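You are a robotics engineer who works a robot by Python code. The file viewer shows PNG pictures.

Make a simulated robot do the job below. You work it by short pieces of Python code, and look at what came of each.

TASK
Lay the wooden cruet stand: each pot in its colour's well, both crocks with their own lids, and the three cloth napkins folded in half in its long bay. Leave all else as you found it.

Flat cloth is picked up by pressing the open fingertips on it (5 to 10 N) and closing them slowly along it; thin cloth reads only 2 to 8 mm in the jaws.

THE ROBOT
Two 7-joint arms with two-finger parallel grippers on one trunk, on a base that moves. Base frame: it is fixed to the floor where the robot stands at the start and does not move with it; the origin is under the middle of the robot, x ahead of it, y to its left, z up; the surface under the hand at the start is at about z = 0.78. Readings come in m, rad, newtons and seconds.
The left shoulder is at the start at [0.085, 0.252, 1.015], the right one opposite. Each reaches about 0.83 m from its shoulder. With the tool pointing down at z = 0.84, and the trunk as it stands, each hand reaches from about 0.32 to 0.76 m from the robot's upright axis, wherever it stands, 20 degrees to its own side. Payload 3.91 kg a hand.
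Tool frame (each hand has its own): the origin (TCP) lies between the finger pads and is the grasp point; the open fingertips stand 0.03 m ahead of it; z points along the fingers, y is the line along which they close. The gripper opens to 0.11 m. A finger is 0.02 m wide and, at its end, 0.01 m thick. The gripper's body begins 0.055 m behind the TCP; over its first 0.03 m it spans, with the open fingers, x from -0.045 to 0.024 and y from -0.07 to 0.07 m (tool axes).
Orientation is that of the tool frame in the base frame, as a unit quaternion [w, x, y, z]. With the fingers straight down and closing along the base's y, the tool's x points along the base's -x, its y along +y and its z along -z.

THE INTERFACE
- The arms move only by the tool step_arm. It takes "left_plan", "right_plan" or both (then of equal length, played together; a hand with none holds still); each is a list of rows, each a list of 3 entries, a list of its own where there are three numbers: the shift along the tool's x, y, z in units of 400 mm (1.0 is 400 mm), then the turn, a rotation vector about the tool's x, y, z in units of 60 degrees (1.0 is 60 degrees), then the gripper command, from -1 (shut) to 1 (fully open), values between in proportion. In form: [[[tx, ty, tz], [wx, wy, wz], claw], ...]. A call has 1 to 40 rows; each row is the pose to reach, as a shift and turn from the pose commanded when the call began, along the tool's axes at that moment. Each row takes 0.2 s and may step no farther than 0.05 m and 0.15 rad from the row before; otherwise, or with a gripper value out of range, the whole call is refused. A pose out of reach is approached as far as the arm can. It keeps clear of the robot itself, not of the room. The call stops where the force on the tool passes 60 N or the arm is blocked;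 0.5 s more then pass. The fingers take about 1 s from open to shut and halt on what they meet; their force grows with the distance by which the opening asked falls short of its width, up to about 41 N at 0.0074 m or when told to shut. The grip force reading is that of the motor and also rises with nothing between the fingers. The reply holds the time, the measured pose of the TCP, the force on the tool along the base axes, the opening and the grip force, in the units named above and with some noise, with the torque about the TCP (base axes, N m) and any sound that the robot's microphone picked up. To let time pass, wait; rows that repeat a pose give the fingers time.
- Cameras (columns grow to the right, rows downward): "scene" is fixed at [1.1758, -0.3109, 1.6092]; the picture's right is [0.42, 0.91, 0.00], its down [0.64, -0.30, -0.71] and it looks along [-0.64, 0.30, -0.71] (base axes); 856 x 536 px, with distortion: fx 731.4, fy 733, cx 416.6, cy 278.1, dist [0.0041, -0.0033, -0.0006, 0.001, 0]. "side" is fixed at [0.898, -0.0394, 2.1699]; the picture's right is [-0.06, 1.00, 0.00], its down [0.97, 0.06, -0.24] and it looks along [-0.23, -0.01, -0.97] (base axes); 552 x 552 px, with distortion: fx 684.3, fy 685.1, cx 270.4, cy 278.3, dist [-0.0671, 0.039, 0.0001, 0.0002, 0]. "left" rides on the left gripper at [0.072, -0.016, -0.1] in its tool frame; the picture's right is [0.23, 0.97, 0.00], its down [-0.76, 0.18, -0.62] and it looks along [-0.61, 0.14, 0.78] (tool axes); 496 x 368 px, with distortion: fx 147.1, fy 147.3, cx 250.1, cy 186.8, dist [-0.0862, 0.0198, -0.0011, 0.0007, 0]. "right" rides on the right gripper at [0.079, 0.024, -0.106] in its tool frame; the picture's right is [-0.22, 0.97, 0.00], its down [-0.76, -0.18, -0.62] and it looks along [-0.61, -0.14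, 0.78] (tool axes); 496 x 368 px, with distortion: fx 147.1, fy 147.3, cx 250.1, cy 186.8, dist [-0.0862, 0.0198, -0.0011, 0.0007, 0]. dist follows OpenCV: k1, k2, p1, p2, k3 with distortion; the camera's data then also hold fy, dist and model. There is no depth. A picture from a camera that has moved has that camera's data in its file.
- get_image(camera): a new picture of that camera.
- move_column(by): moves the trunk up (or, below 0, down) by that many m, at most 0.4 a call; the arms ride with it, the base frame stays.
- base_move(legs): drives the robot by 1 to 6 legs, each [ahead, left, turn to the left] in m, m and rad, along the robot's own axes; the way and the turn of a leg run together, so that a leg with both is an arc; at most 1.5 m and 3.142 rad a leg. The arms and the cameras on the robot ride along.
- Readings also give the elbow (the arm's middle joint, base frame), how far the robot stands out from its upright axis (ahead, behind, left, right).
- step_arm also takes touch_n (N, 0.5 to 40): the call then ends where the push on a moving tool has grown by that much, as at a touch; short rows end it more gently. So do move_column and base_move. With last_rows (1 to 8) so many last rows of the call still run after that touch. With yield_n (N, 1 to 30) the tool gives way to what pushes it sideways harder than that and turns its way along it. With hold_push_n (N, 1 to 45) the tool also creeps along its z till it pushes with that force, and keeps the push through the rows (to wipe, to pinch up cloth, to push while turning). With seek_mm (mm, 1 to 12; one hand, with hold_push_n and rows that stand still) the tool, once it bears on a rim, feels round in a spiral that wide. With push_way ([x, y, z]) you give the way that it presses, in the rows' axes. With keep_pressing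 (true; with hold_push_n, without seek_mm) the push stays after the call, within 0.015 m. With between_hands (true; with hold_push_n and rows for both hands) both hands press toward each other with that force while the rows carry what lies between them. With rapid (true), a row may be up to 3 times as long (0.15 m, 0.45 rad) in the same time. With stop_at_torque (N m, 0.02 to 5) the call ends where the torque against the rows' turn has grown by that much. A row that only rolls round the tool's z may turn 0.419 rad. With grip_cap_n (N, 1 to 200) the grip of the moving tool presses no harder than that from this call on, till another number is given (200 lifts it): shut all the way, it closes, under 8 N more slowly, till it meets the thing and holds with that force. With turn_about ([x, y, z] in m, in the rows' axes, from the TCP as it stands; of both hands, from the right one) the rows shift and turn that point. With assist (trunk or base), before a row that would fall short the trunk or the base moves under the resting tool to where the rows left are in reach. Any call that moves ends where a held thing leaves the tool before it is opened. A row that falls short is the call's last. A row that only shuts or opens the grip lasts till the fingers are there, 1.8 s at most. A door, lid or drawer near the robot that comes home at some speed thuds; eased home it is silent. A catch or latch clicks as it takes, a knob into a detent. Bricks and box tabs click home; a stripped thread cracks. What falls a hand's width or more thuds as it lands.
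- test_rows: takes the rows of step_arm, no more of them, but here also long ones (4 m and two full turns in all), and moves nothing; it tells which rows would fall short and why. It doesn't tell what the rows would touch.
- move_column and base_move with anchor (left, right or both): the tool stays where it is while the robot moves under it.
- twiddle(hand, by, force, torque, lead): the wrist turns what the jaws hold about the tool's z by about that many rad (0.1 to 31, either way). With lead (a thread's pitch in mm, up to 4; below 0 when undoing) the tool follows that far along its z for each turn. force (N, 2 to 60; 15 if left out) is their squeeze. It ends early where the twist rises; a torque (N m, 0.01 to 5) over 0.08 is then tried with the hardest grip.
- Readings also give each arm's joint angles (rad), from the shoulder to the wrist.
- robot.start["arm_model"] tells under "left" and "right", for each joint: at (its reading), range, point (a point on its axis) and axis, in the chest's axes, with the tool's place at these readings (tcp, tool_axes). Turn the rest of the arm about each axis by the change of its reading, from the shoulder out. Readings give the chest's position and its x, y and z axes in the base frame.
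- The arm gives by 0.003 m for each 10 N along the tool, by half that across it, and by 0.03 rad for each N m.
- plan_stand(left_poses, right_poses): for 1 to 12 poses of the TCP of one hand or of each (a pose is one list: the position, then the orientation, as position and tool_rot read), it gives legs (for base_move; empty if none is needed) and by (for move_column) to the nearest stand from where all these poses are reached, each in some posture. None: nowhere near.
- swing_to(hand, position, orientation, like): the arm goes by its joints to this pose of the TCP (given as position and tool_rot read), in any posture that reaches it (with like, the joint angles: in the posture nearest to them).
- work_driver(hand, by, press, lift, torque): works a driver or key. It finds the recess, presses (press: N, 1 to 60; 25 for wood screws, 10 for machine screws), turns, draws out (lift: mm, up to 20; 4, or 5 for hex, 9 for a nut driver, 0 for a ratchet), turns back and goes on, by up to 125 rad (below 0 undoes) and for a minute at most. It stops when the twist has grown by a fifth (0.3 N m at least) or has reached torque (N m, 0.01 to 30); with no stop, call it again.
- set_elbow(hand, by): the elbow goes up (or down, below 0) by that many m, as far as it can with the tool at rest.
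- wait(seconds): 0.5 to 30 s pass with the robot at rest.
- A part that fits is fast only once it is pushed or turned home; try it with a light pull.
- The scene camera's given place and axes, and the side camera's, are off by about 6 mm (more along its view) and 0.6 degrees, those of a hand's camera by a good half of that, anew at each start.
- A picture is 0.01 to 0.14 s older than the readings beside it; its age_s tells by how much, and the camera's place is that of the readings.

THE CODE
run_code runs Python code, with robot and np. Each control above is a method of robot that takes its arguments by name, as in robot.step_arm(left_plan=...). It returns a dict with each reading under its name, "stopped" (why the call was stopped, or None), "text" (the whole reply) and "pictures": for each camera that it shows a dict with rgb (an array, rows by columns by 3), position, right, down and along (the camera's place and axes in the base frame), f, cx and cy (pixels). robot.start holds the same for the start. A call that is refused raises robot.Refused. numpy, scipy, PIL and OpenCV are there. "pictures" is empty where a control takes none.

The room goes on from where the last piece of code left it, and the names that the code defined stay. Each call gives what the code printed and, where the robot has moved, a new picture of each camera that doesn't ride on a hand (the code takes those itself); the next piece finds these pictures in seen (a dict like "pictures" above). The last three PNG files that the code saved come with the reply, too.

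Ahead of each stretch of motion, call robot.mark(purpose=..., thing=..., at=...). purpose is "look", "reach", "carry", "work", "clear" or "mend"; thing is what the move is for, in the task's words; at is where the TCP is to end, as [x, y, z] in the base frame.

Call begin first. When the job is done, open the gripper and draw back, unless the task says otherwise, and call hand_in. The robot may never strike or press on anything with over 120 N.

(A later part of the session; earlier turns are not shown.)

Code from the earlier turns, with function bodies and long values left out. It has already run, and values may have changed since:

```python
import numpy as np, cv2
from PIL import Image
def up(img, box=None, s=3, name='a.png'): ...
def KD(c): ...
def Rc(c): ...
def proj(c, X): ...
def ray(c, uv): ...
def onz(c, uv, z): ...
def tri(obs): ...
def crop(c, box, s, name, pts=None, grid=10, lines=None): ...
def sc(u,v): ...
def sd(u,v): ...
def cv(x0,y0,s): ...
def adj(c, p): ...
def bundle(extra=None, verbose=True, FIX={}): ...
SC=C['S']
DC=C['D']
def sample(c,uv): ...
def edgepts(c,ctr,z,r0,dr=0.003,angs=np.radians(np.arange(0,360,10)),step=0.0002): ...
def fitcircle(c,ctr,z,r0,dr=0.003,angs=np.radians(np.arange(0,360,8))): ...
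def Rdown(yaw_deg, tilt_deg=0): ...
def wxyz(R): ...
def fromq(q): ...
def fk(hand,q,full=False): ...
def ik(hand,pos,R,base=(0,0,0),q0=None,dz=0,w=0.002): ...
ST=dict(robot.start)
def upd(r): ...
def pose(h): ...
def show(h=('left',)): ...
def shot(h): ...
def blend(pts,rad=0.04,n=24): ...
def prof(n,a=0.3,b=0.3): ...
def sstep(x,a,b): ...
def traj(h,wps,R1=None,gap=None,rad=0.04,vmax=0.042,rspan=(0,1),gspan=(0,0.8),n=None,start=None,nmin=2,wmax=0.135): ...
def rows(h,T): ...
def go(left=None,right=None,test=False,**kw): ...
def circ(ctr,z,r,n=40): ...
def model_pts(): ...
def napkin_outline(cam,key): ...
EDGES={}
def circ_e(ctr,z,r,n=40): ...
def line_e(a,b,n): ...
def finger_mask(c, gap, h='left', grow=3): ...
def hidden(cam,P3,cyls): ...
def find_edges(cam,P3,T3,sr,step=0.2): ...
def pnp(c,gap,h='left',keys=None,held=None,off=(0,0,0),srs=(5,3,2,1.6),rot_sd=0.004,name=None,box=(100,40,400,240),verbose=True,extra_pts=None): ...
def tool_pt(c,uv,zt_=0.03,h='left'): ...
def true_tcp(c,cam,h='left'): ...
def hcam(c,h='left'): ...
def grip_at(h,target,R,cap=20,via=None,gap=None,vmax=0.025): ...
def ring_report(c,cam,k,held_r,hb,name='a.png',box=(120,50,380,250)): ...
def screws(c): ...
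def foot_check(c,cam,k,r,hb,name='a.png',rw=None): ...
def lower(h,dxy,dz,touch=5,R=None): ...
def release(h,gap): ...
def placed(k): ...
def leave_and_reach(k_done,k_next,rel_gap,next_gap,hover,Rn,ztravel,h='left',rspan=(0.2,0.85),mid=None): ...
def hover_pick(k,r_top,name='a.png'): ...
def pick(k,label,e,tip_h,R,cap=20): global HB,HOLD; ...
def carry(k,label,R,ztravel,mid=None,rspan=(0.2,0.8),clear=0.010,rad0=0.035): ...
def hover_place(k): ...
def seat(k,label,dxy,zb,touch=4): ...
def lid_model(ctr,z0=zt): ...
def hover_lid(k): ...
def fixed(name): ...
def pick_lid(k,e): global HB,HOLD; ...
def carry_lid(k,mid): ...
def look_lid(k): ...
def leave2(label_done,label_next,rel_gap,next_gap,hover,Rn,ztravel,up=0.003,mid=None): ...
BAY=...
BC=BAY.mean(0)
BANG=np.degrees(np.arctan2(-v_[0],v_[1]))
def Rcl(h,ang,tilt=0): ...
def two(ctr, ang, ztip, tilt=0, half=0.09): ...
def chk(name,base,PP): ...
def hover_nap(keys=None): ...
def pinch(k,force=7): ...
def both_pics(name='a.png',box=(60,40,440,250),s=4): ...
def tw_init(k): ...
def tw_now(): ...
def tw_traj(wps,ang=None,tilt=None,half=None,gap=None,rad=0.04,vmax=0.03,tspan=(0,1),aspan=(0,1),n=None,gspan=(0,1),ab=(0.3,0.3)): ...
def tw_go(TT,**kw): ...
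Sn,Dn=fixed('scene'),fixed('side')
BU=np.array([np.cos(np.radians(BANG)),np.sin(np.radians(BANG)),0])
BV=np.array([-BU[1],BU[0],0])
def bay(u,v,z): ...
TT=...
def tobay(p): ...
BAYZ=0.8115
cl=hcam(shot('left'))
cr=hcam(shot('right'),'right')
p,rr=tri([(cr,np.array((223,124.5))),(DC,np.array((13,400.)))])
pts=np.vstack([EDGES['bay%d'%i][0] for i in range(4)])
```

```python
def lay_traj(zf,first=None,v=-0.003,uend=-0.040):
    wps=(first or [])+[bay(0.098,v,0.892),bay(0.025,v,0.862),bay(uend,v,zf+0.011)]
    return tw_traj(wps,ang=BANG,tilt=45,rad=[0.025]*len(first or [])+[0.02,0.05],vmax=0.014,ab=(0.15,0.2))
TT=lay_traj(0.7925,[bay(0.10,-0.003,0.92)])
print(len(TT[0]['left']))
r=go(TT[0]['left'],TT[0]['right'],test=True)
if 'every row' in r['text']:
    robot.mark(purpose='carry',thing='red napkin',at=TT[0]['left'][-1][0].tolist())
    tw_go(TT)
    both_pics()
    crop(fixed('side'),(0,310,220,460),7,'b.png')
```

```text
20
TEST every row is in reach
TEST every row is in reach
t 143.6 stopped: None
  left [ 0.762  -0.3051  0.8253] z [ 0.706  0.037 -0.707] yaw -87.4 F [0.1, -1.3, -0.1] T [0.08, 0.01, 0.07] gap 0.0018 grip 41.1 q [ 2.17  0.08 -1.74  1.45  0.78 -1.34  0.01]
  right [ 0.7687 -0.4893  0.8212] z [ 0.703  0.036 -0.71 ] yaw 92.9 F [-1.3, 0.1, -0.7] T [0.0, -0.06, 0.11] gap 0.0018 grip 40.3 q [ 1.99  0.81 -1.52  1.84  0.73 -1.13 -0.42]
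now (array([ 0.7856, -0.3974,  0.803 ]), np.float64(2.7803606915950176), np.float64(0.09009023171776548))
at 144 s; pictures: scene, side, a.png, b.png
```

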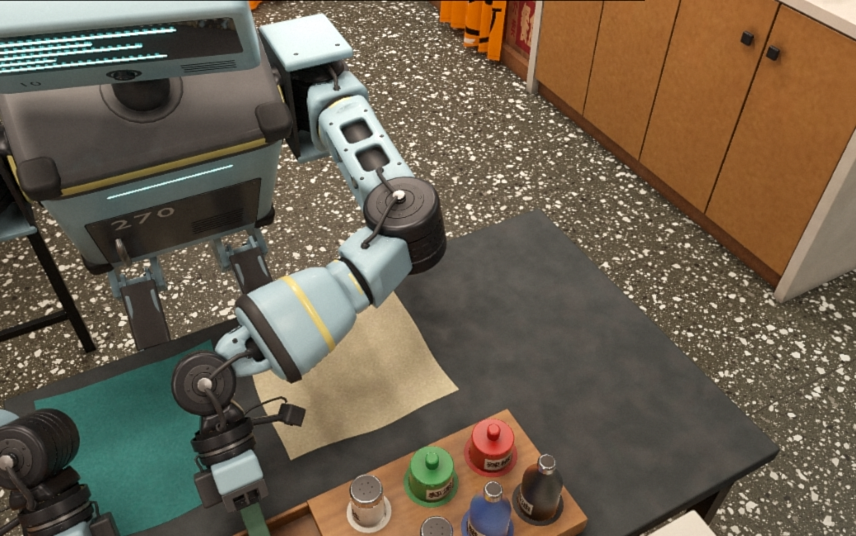

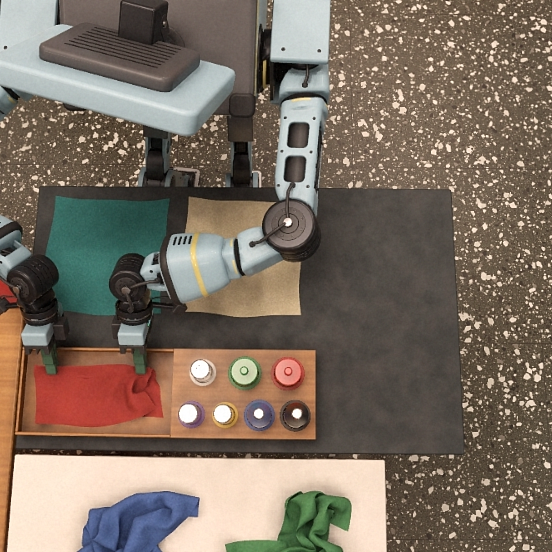

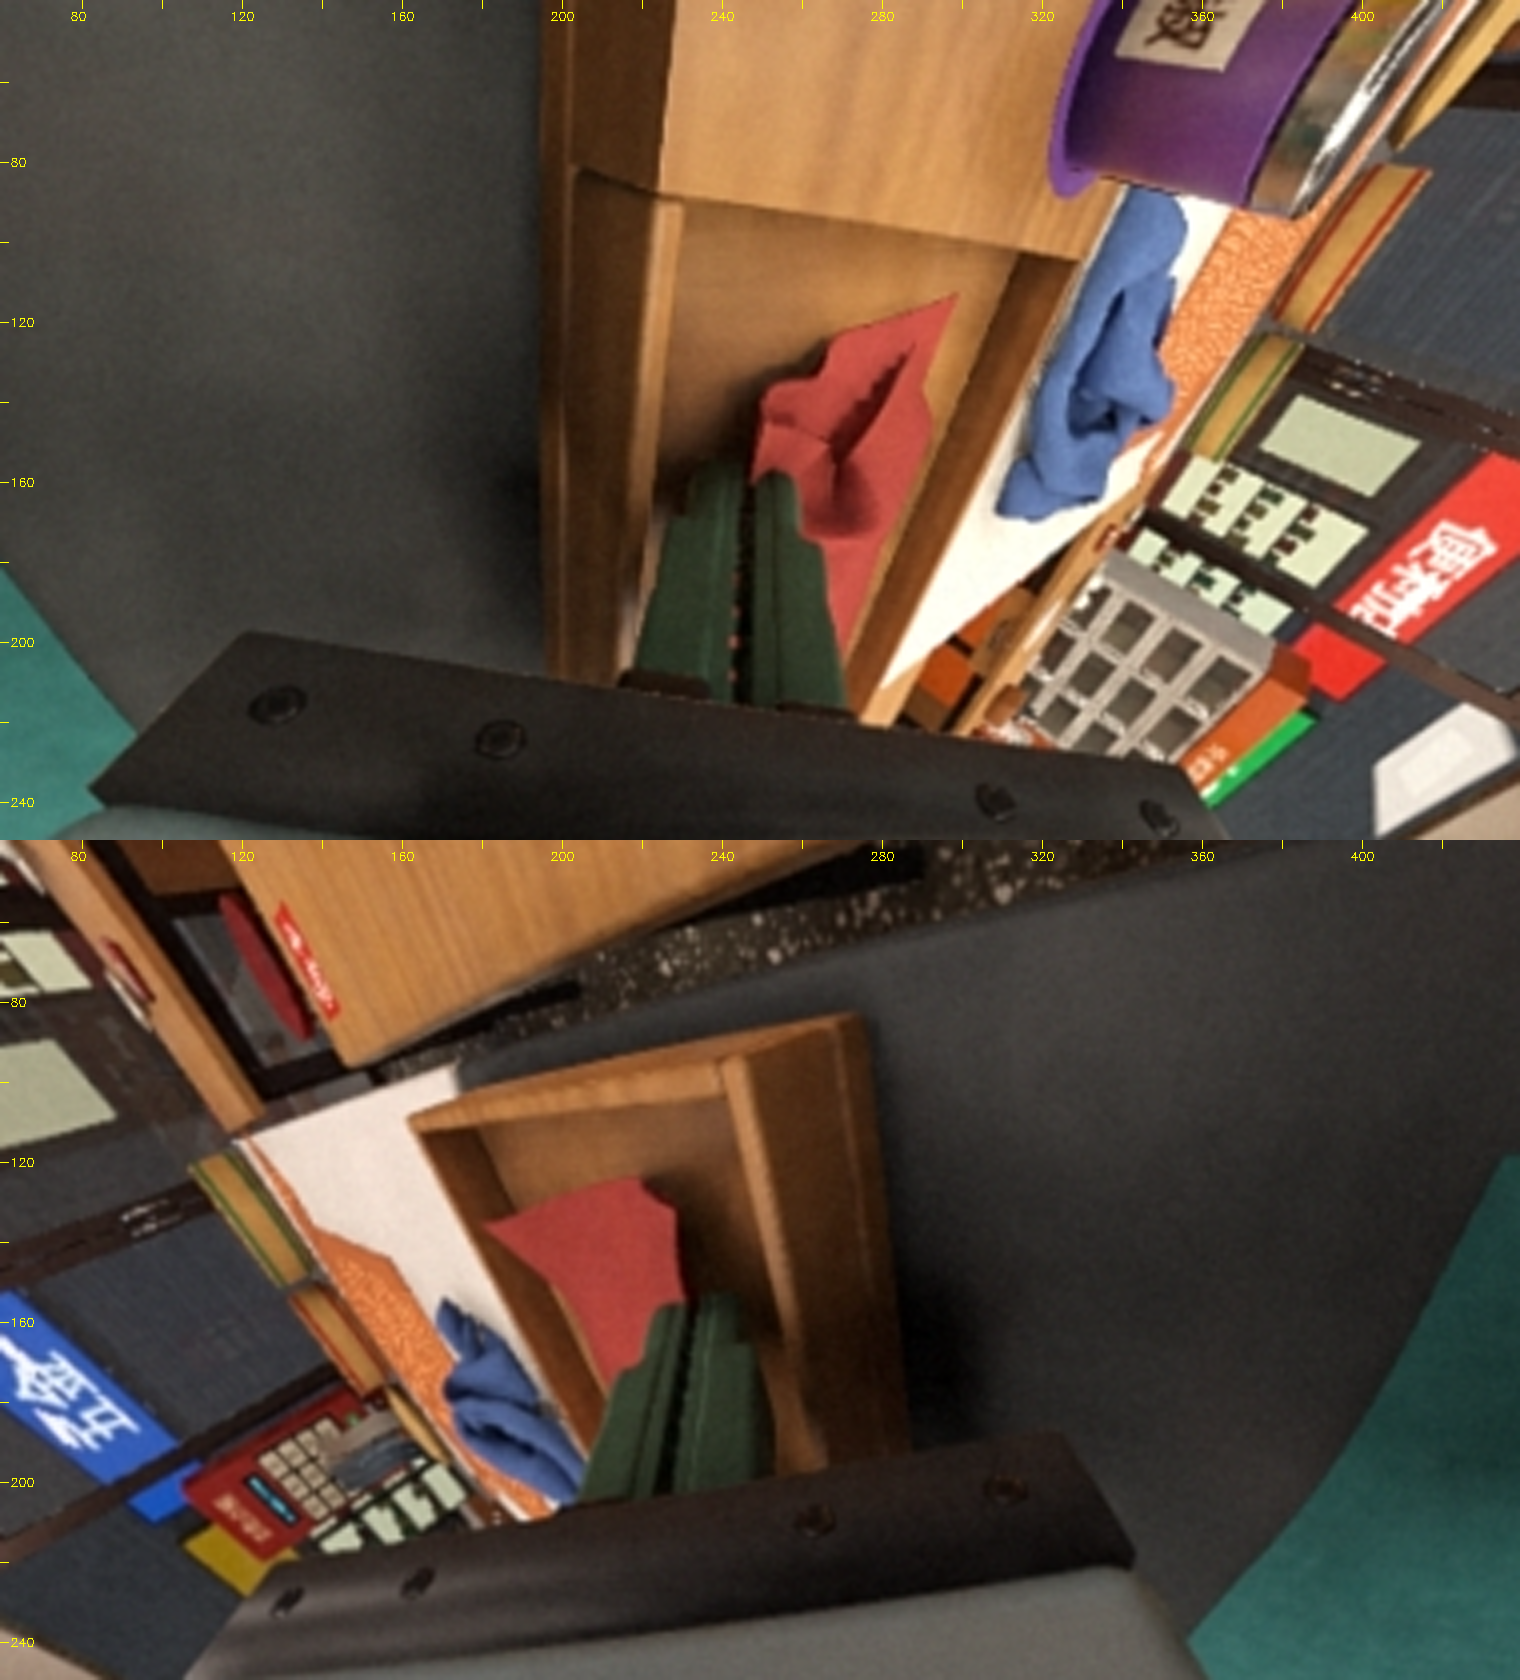

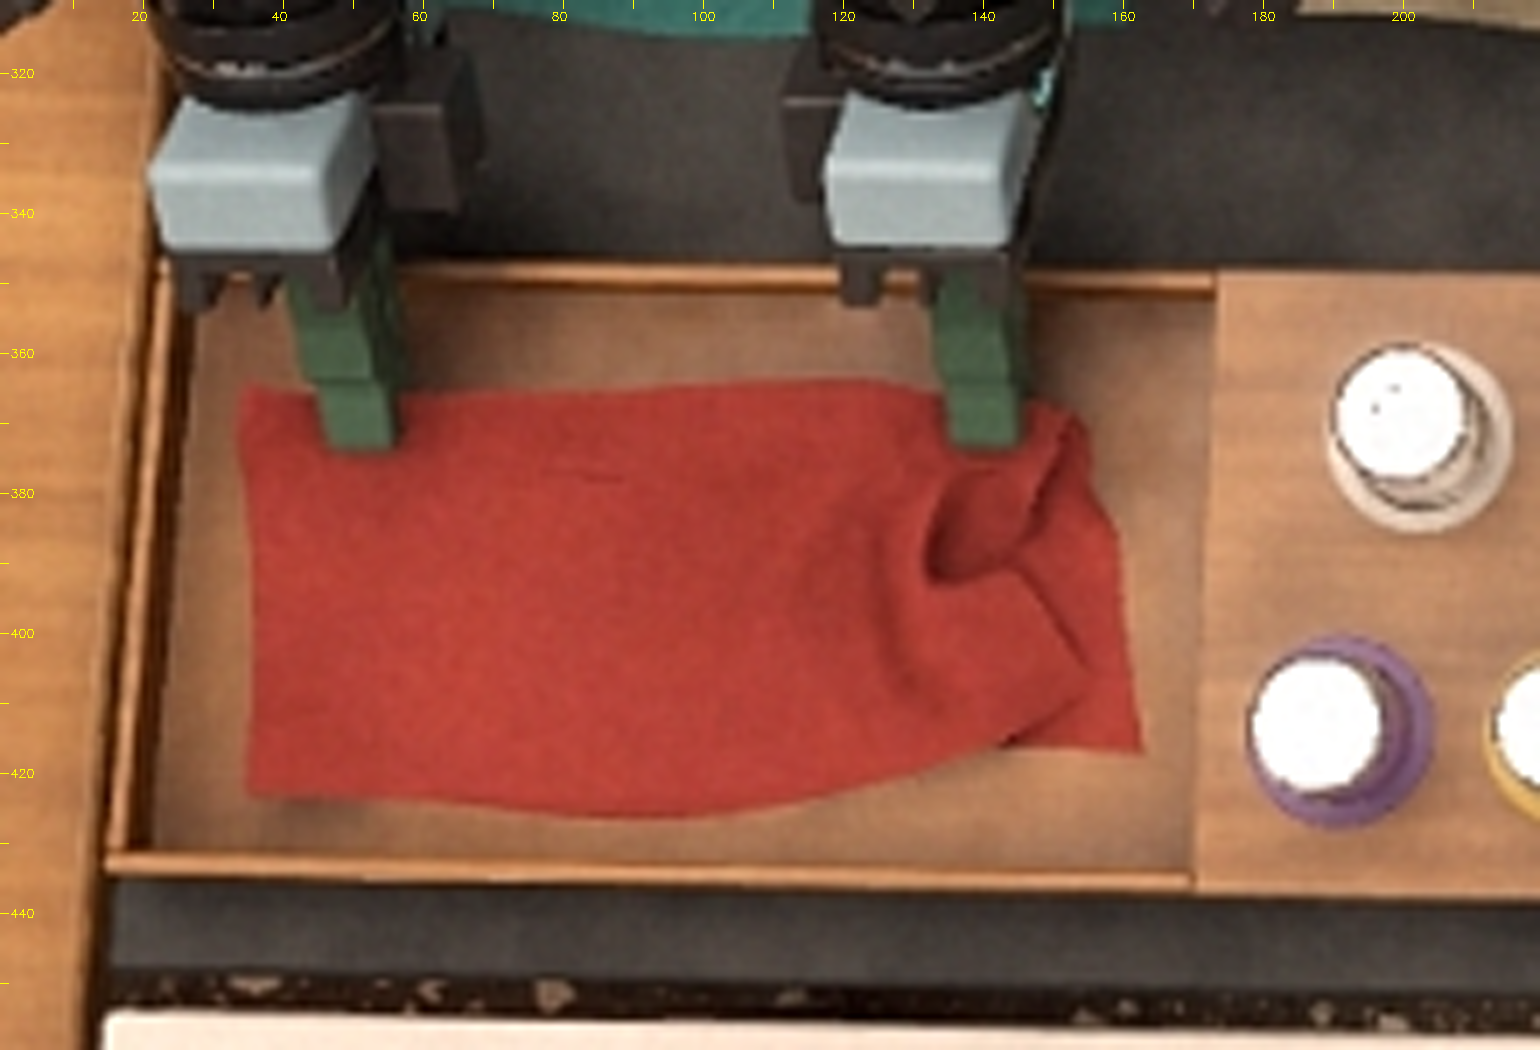

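```python
def let_go(label):
    c0,_,_=tw_now()
    d=-BU*0.68+np.array([0,0,0.735])
    T1,_=tw_traj([c0+[0,0,0.004]],gap=0.013,n=2)
    robot.mark(purpose='clear',thing=label,at=(pose('left')[0]+d*0.07).tolist())
    T={}
    for h in T1:
        p,R,g=T1[h][-1]
        f=prof(7,0.5,0.3)
        T[h]=T1[h]+[(p+d*0.07*x,R,g+(0.03-g)*sstep(x,0.5,1)) for x in f]
    return go(T['left'],T['right'])
let_go('red napkin')
both_pics()
crop(fixed('side'),(0,310,220,460),7,'b.png')
```

```text
t 146.2 stopped: None
  left [ 0.7149 -0.3066  0.8811] z [ 0.709  0.034 -0.704] yaw -87.2 F [0.1, -0.8, -0.3] T [0.07, -0.03, 0.06] gap 0.0294 grip 0.0 q [ 2.26  0.12 -1.68  1.65  0.86 -1.49  0.08]
  right [ 0.7201 -0.4912  0.877 ] z [ 0.711  0.033 -0.702] yaw 92.7 F [-1.0, 0.0, -0.7] T [-0.03, -0.07, 0.07] gap 0.0304 grip 0.0 q [ 2.06  0.9  -1.46  2.06  0.79 -1.28 -0.38]
at 146 s; pictures: scene, side, a.png, b.png
```

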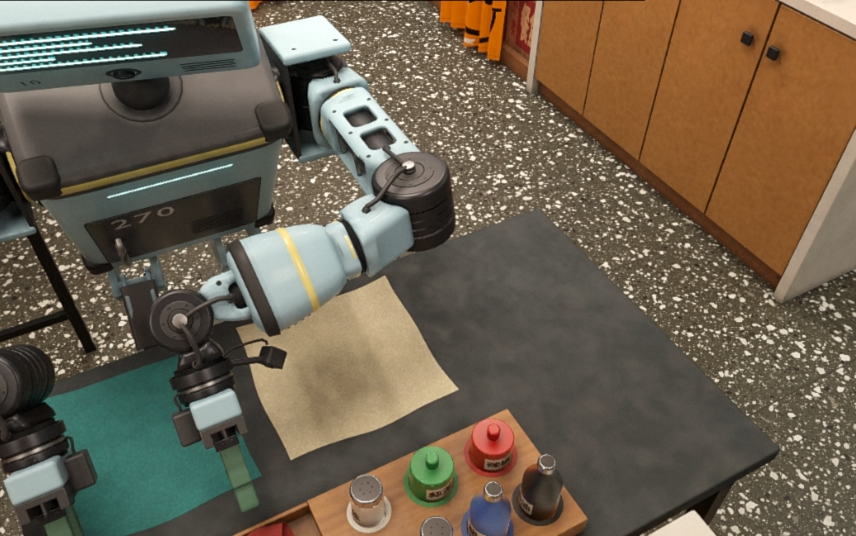

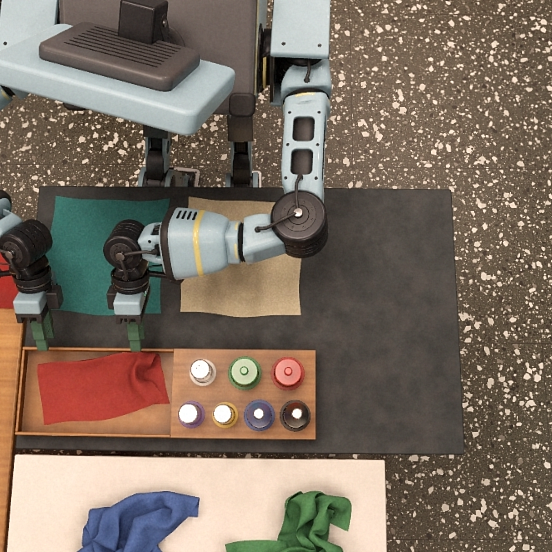

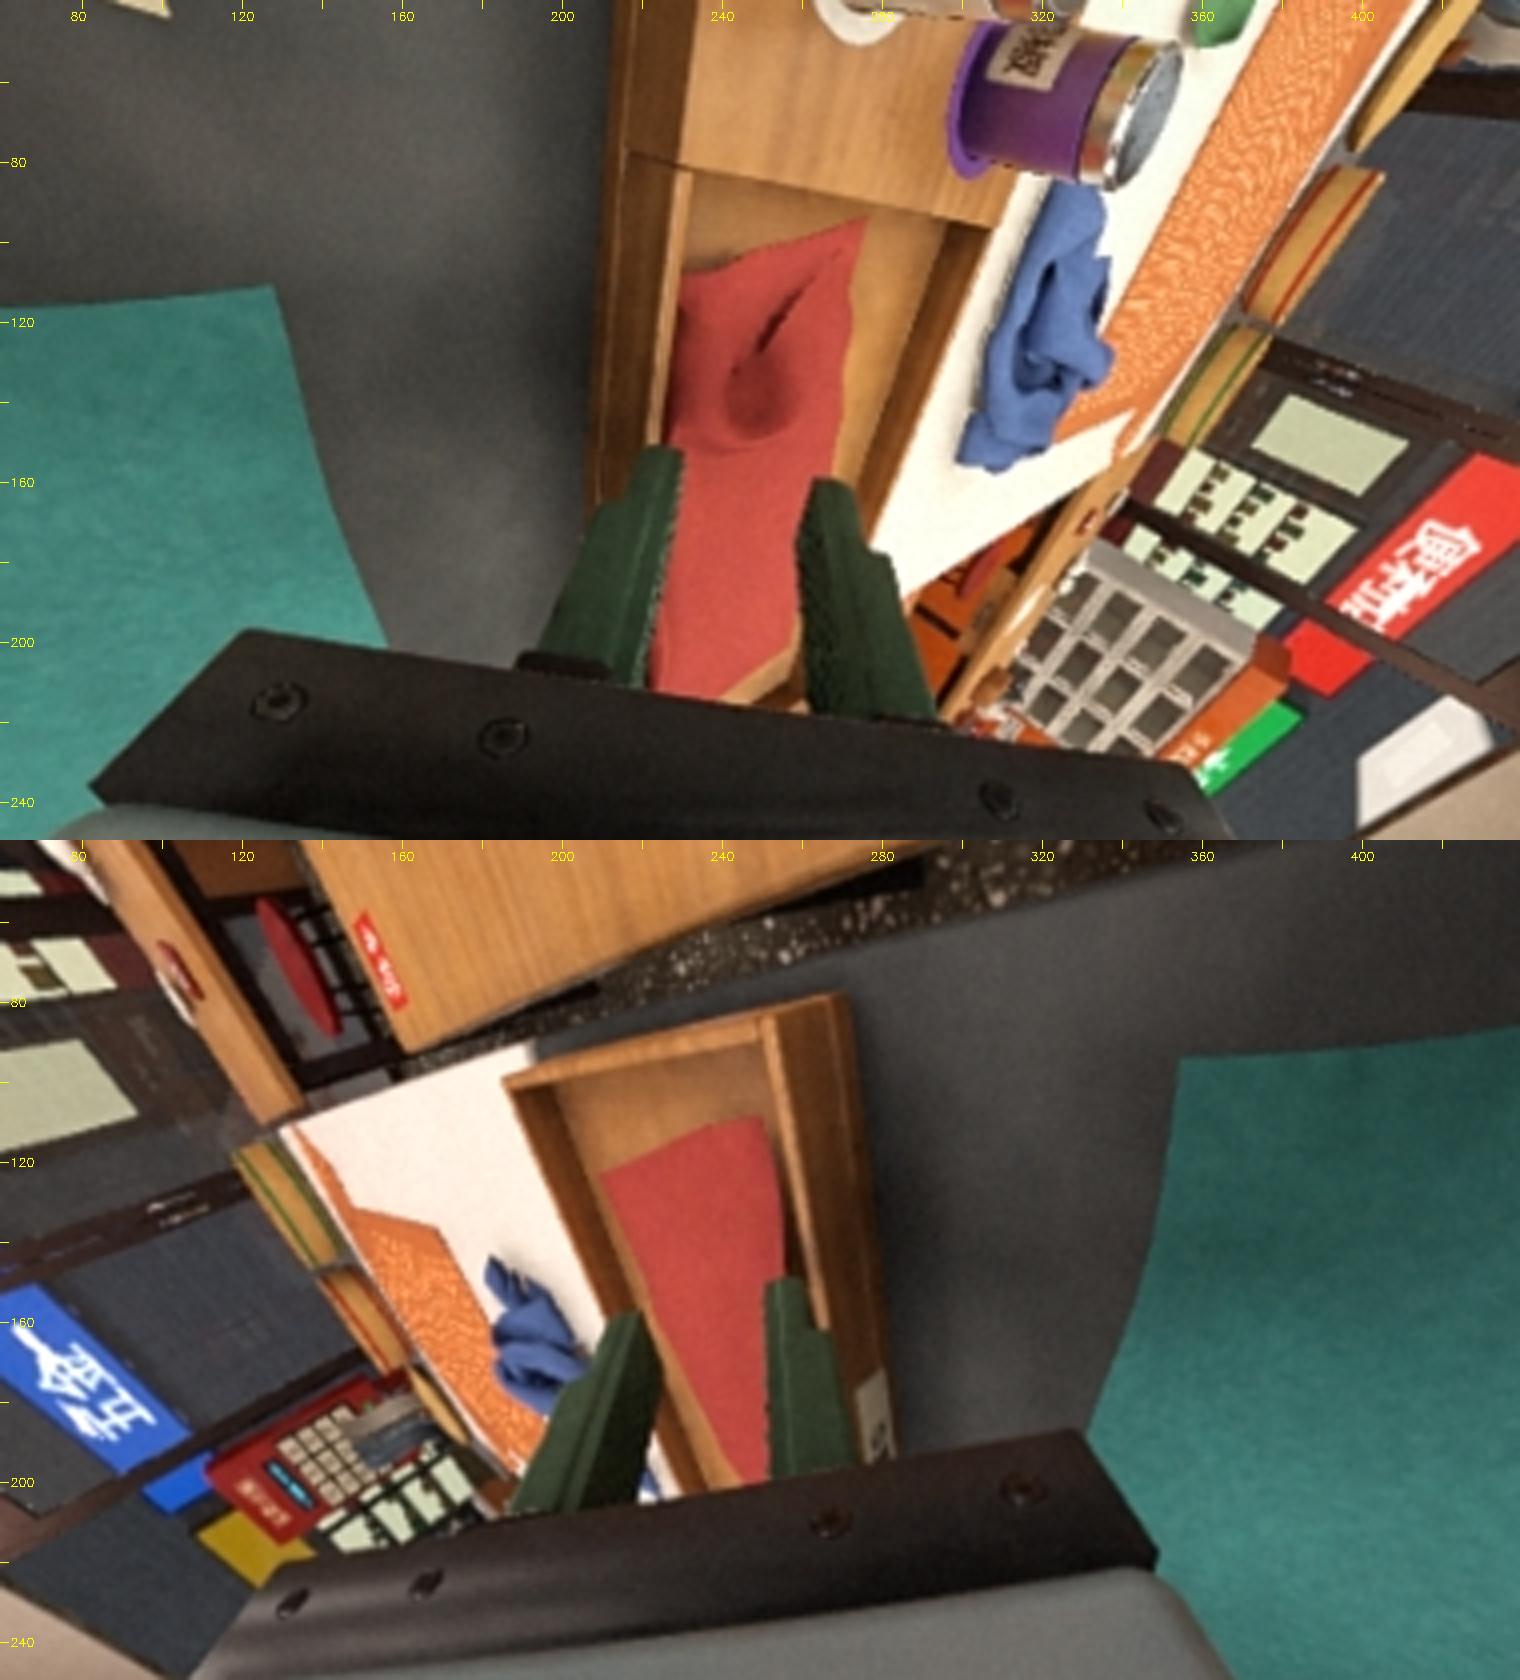

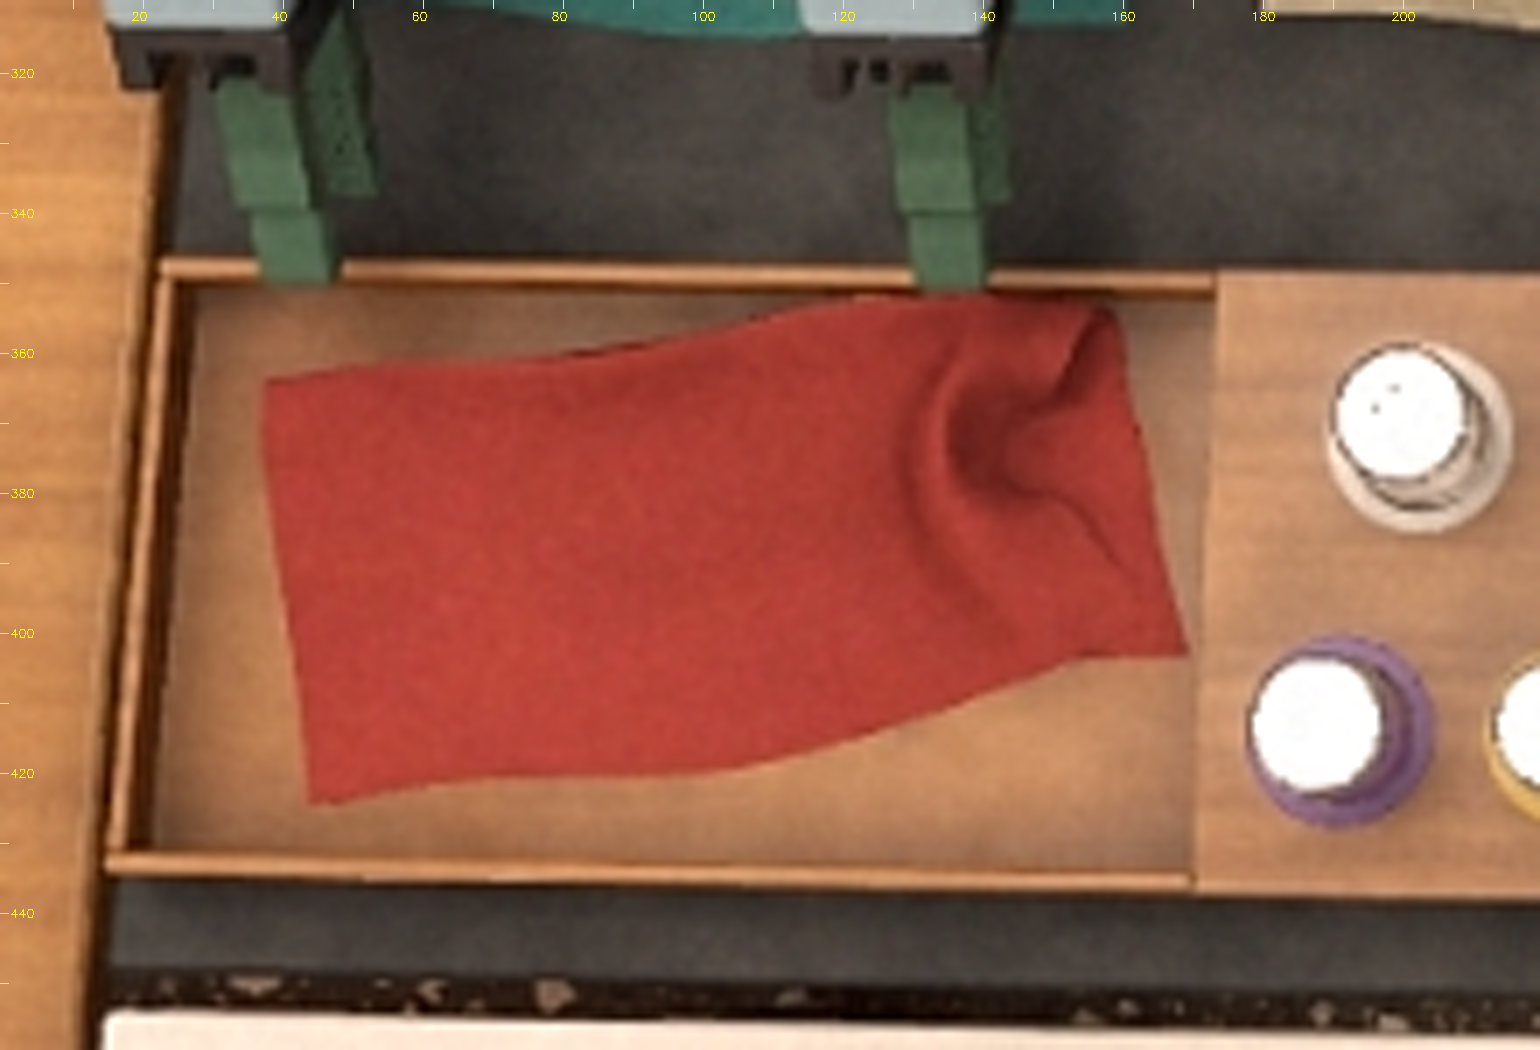

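```python
def avgshot(name,n=4):
    cs=[robot.get_image(camera=name)['pictures'][name] for i in range(n)]
    d=dict(SC if name=='scene' else DC if name=='side' else cs[-1]); d['rgb']=np.mean([c_['rgb'] for c_ in cs],0).astype(np.uint8)
    if name in('left','right'): d['tcp'],d['R']=pose(name)
    return d
def enh(im,lo=1,hi=99):
    g=im.astype(float).sum(2); m=(im[...,0].astype(int)-im[...,1]>55)
    a,b=np.percentile(g[m],[lo,hi]); g=np.clip((g-a)/(b-a)*230+12,0,255)
    return np.repeat(g[...,None],3,2).astype(np.uint8)
Dn=avgshot('side'); cl=avgshot('left')
a=crop(Dn,(105,340,180,425),11,None); b=crop(cl,(215,82,290,167),11,None)
Image.fromarray(np.hstack([a,b])).save('a.png')
Image.fromarray(np.hstack([enh(a),enh(b)])).save('b.png')
crop(avgshot('scene'),(220,490,330,536),12,'c.png')
```

```text
at 146 s; pictures: a.png, b.png, c.png
```

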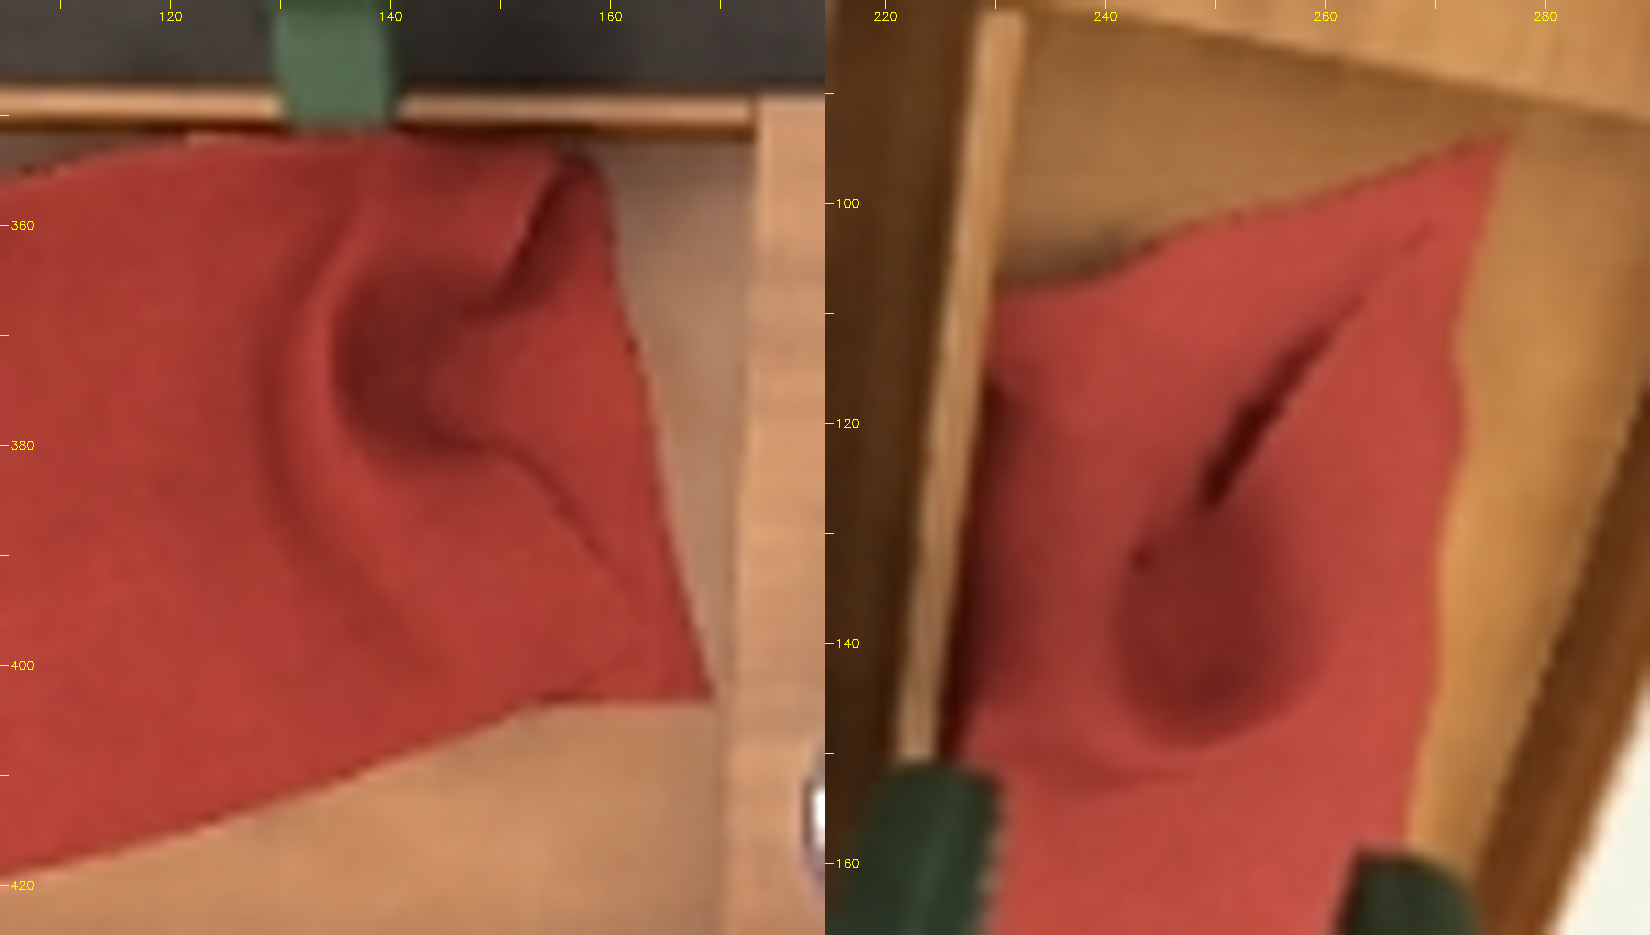

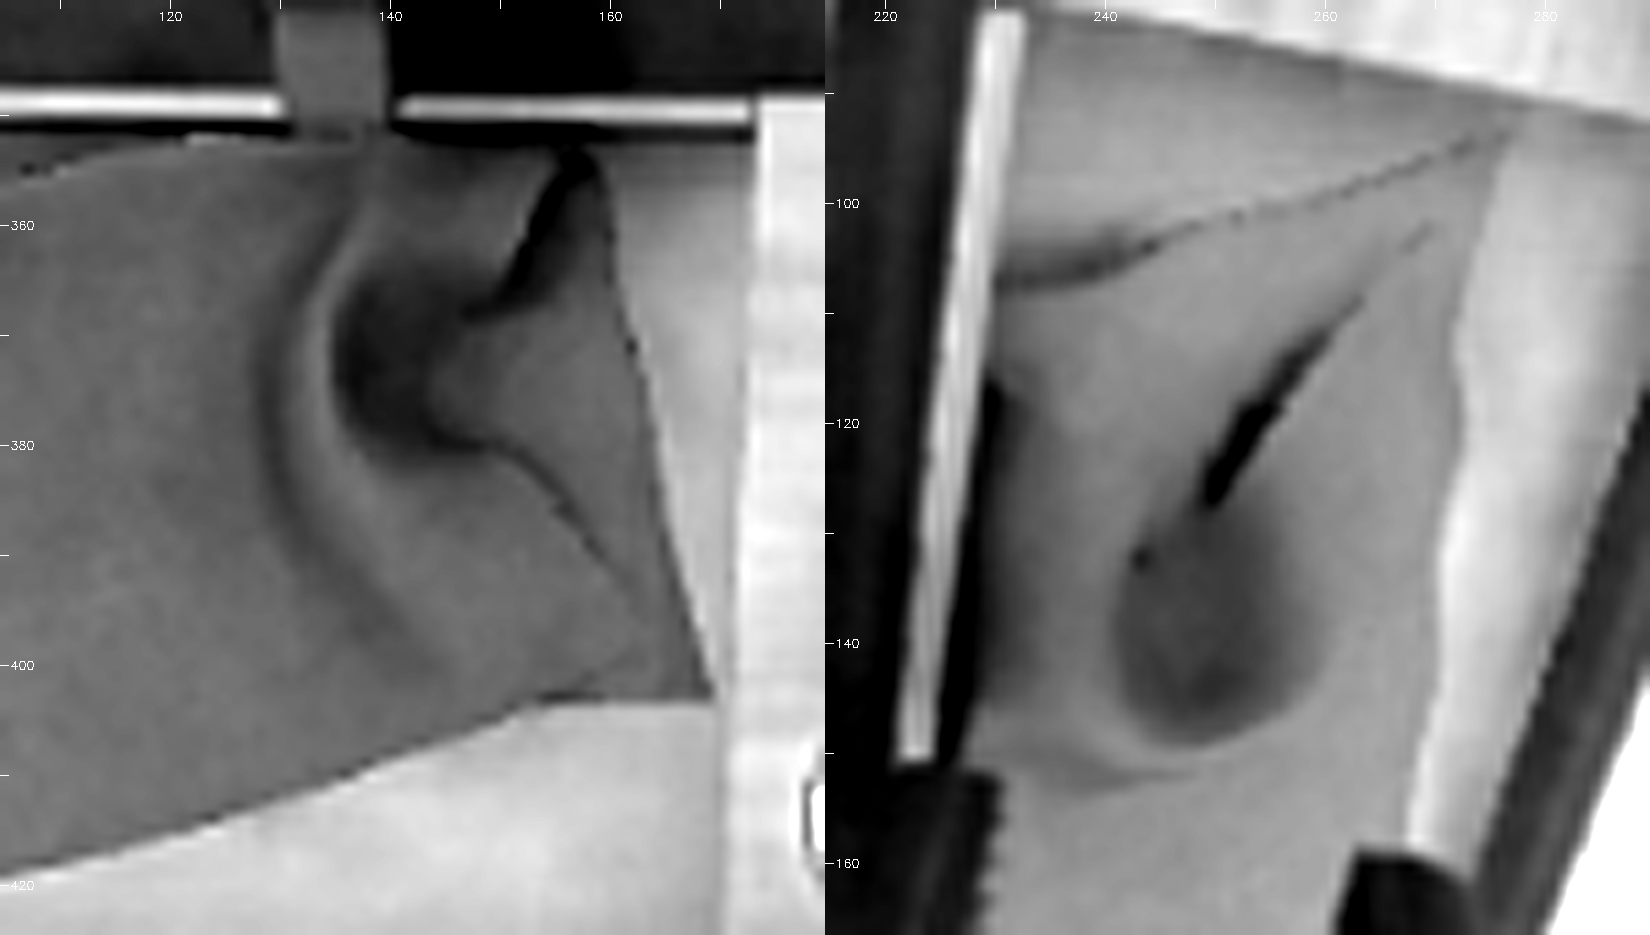

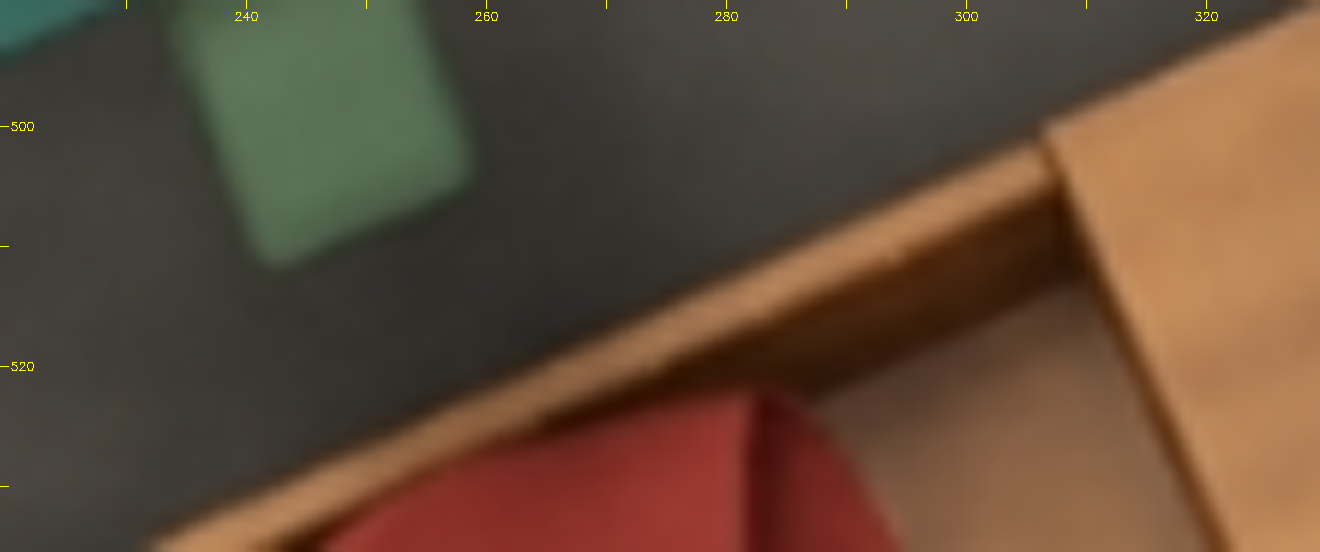

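```python
dim=tobay(onz(DC,(140,374),0.798))[0]; print('dimple',dim, 'corners',tobay(onz(DC,[(38,364),(44,424),(169,403),(159,355),(164,398)],0.795)))
ERR={'left':np.array([-0.002,-0.003,-0.002]),'right':np.array([-0.001,-0.002,0.003])}
def tip_pose(h,u,v,z,tilt):
    R=Rcl(h,BANG,tilt); return bay(u,v,z)-R.apply([0,0,0.03])-ERR[h],R
ML=(dim[0]+0.009,dim[1]); MR=(0.012,-0.07)
pl,Rl=tip_pose('left',*ML,0.828,20); pr,Rr=tip_pose('right',*MR,0.828,20)
TL=traj('left',[pl+[-0.01,0,0.022],pl],Rl,gap=0.0,rad=0.03,n=8,gspan=(0,0.7))
TR=traj('right',[pr+[-0.01,0,0.022],pr],Rr,gap=0.0,rad=0.03,n=8,gspan=(0,0.7))
r=go(TL,TR,test=True); assert 'every row' in r['text']
robot.mark(purpose='mend',thing='red napkin',at=pl.tolist())
go(TL,TR)
both_pics()
crop(fixed('side'),(0,310,220,460),7,'b.png')
```

```text
dimple [-0.0357  0.0833  0.798 ] corners [[-0.0532 -0.1261  0.795 ]
 [ 0.0656 -0.1042  0.795 ]
 [ 0.0207  0.1435  0.795 ]
 [-0.0747  0.1193  0.795 ]
 [ 0.011   0.1331  0.795 ]]
TEST every row is in reach
t 148.3 stopped: None
  left [ 0.786  -0.308   0.8582] z [ 0.34   0.011 -0.94 ] yaw -87.4 F [-0.9, -1.0, -0.3] T [0.12, -0.13, 0.04] gap 0.0 grip 31.9 q [ 2.2  -0.05 -1.53  0.97  1.26 -1.44 -0.49]
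  right [ 0.8311 -0.4607  0.8528] z [ 0.342  0.019 -0.939] yaw 92.6 F [-0.5, -0.5, -0.4] T [-0.01, 0.02, 0.1] gap 0.0 grip 31.5 q [ 2.13  0.46 -1.44  1.18  1.28 -1.38 -0.89]
at 148 s; pictures: scene, side, a.png, b.png
```

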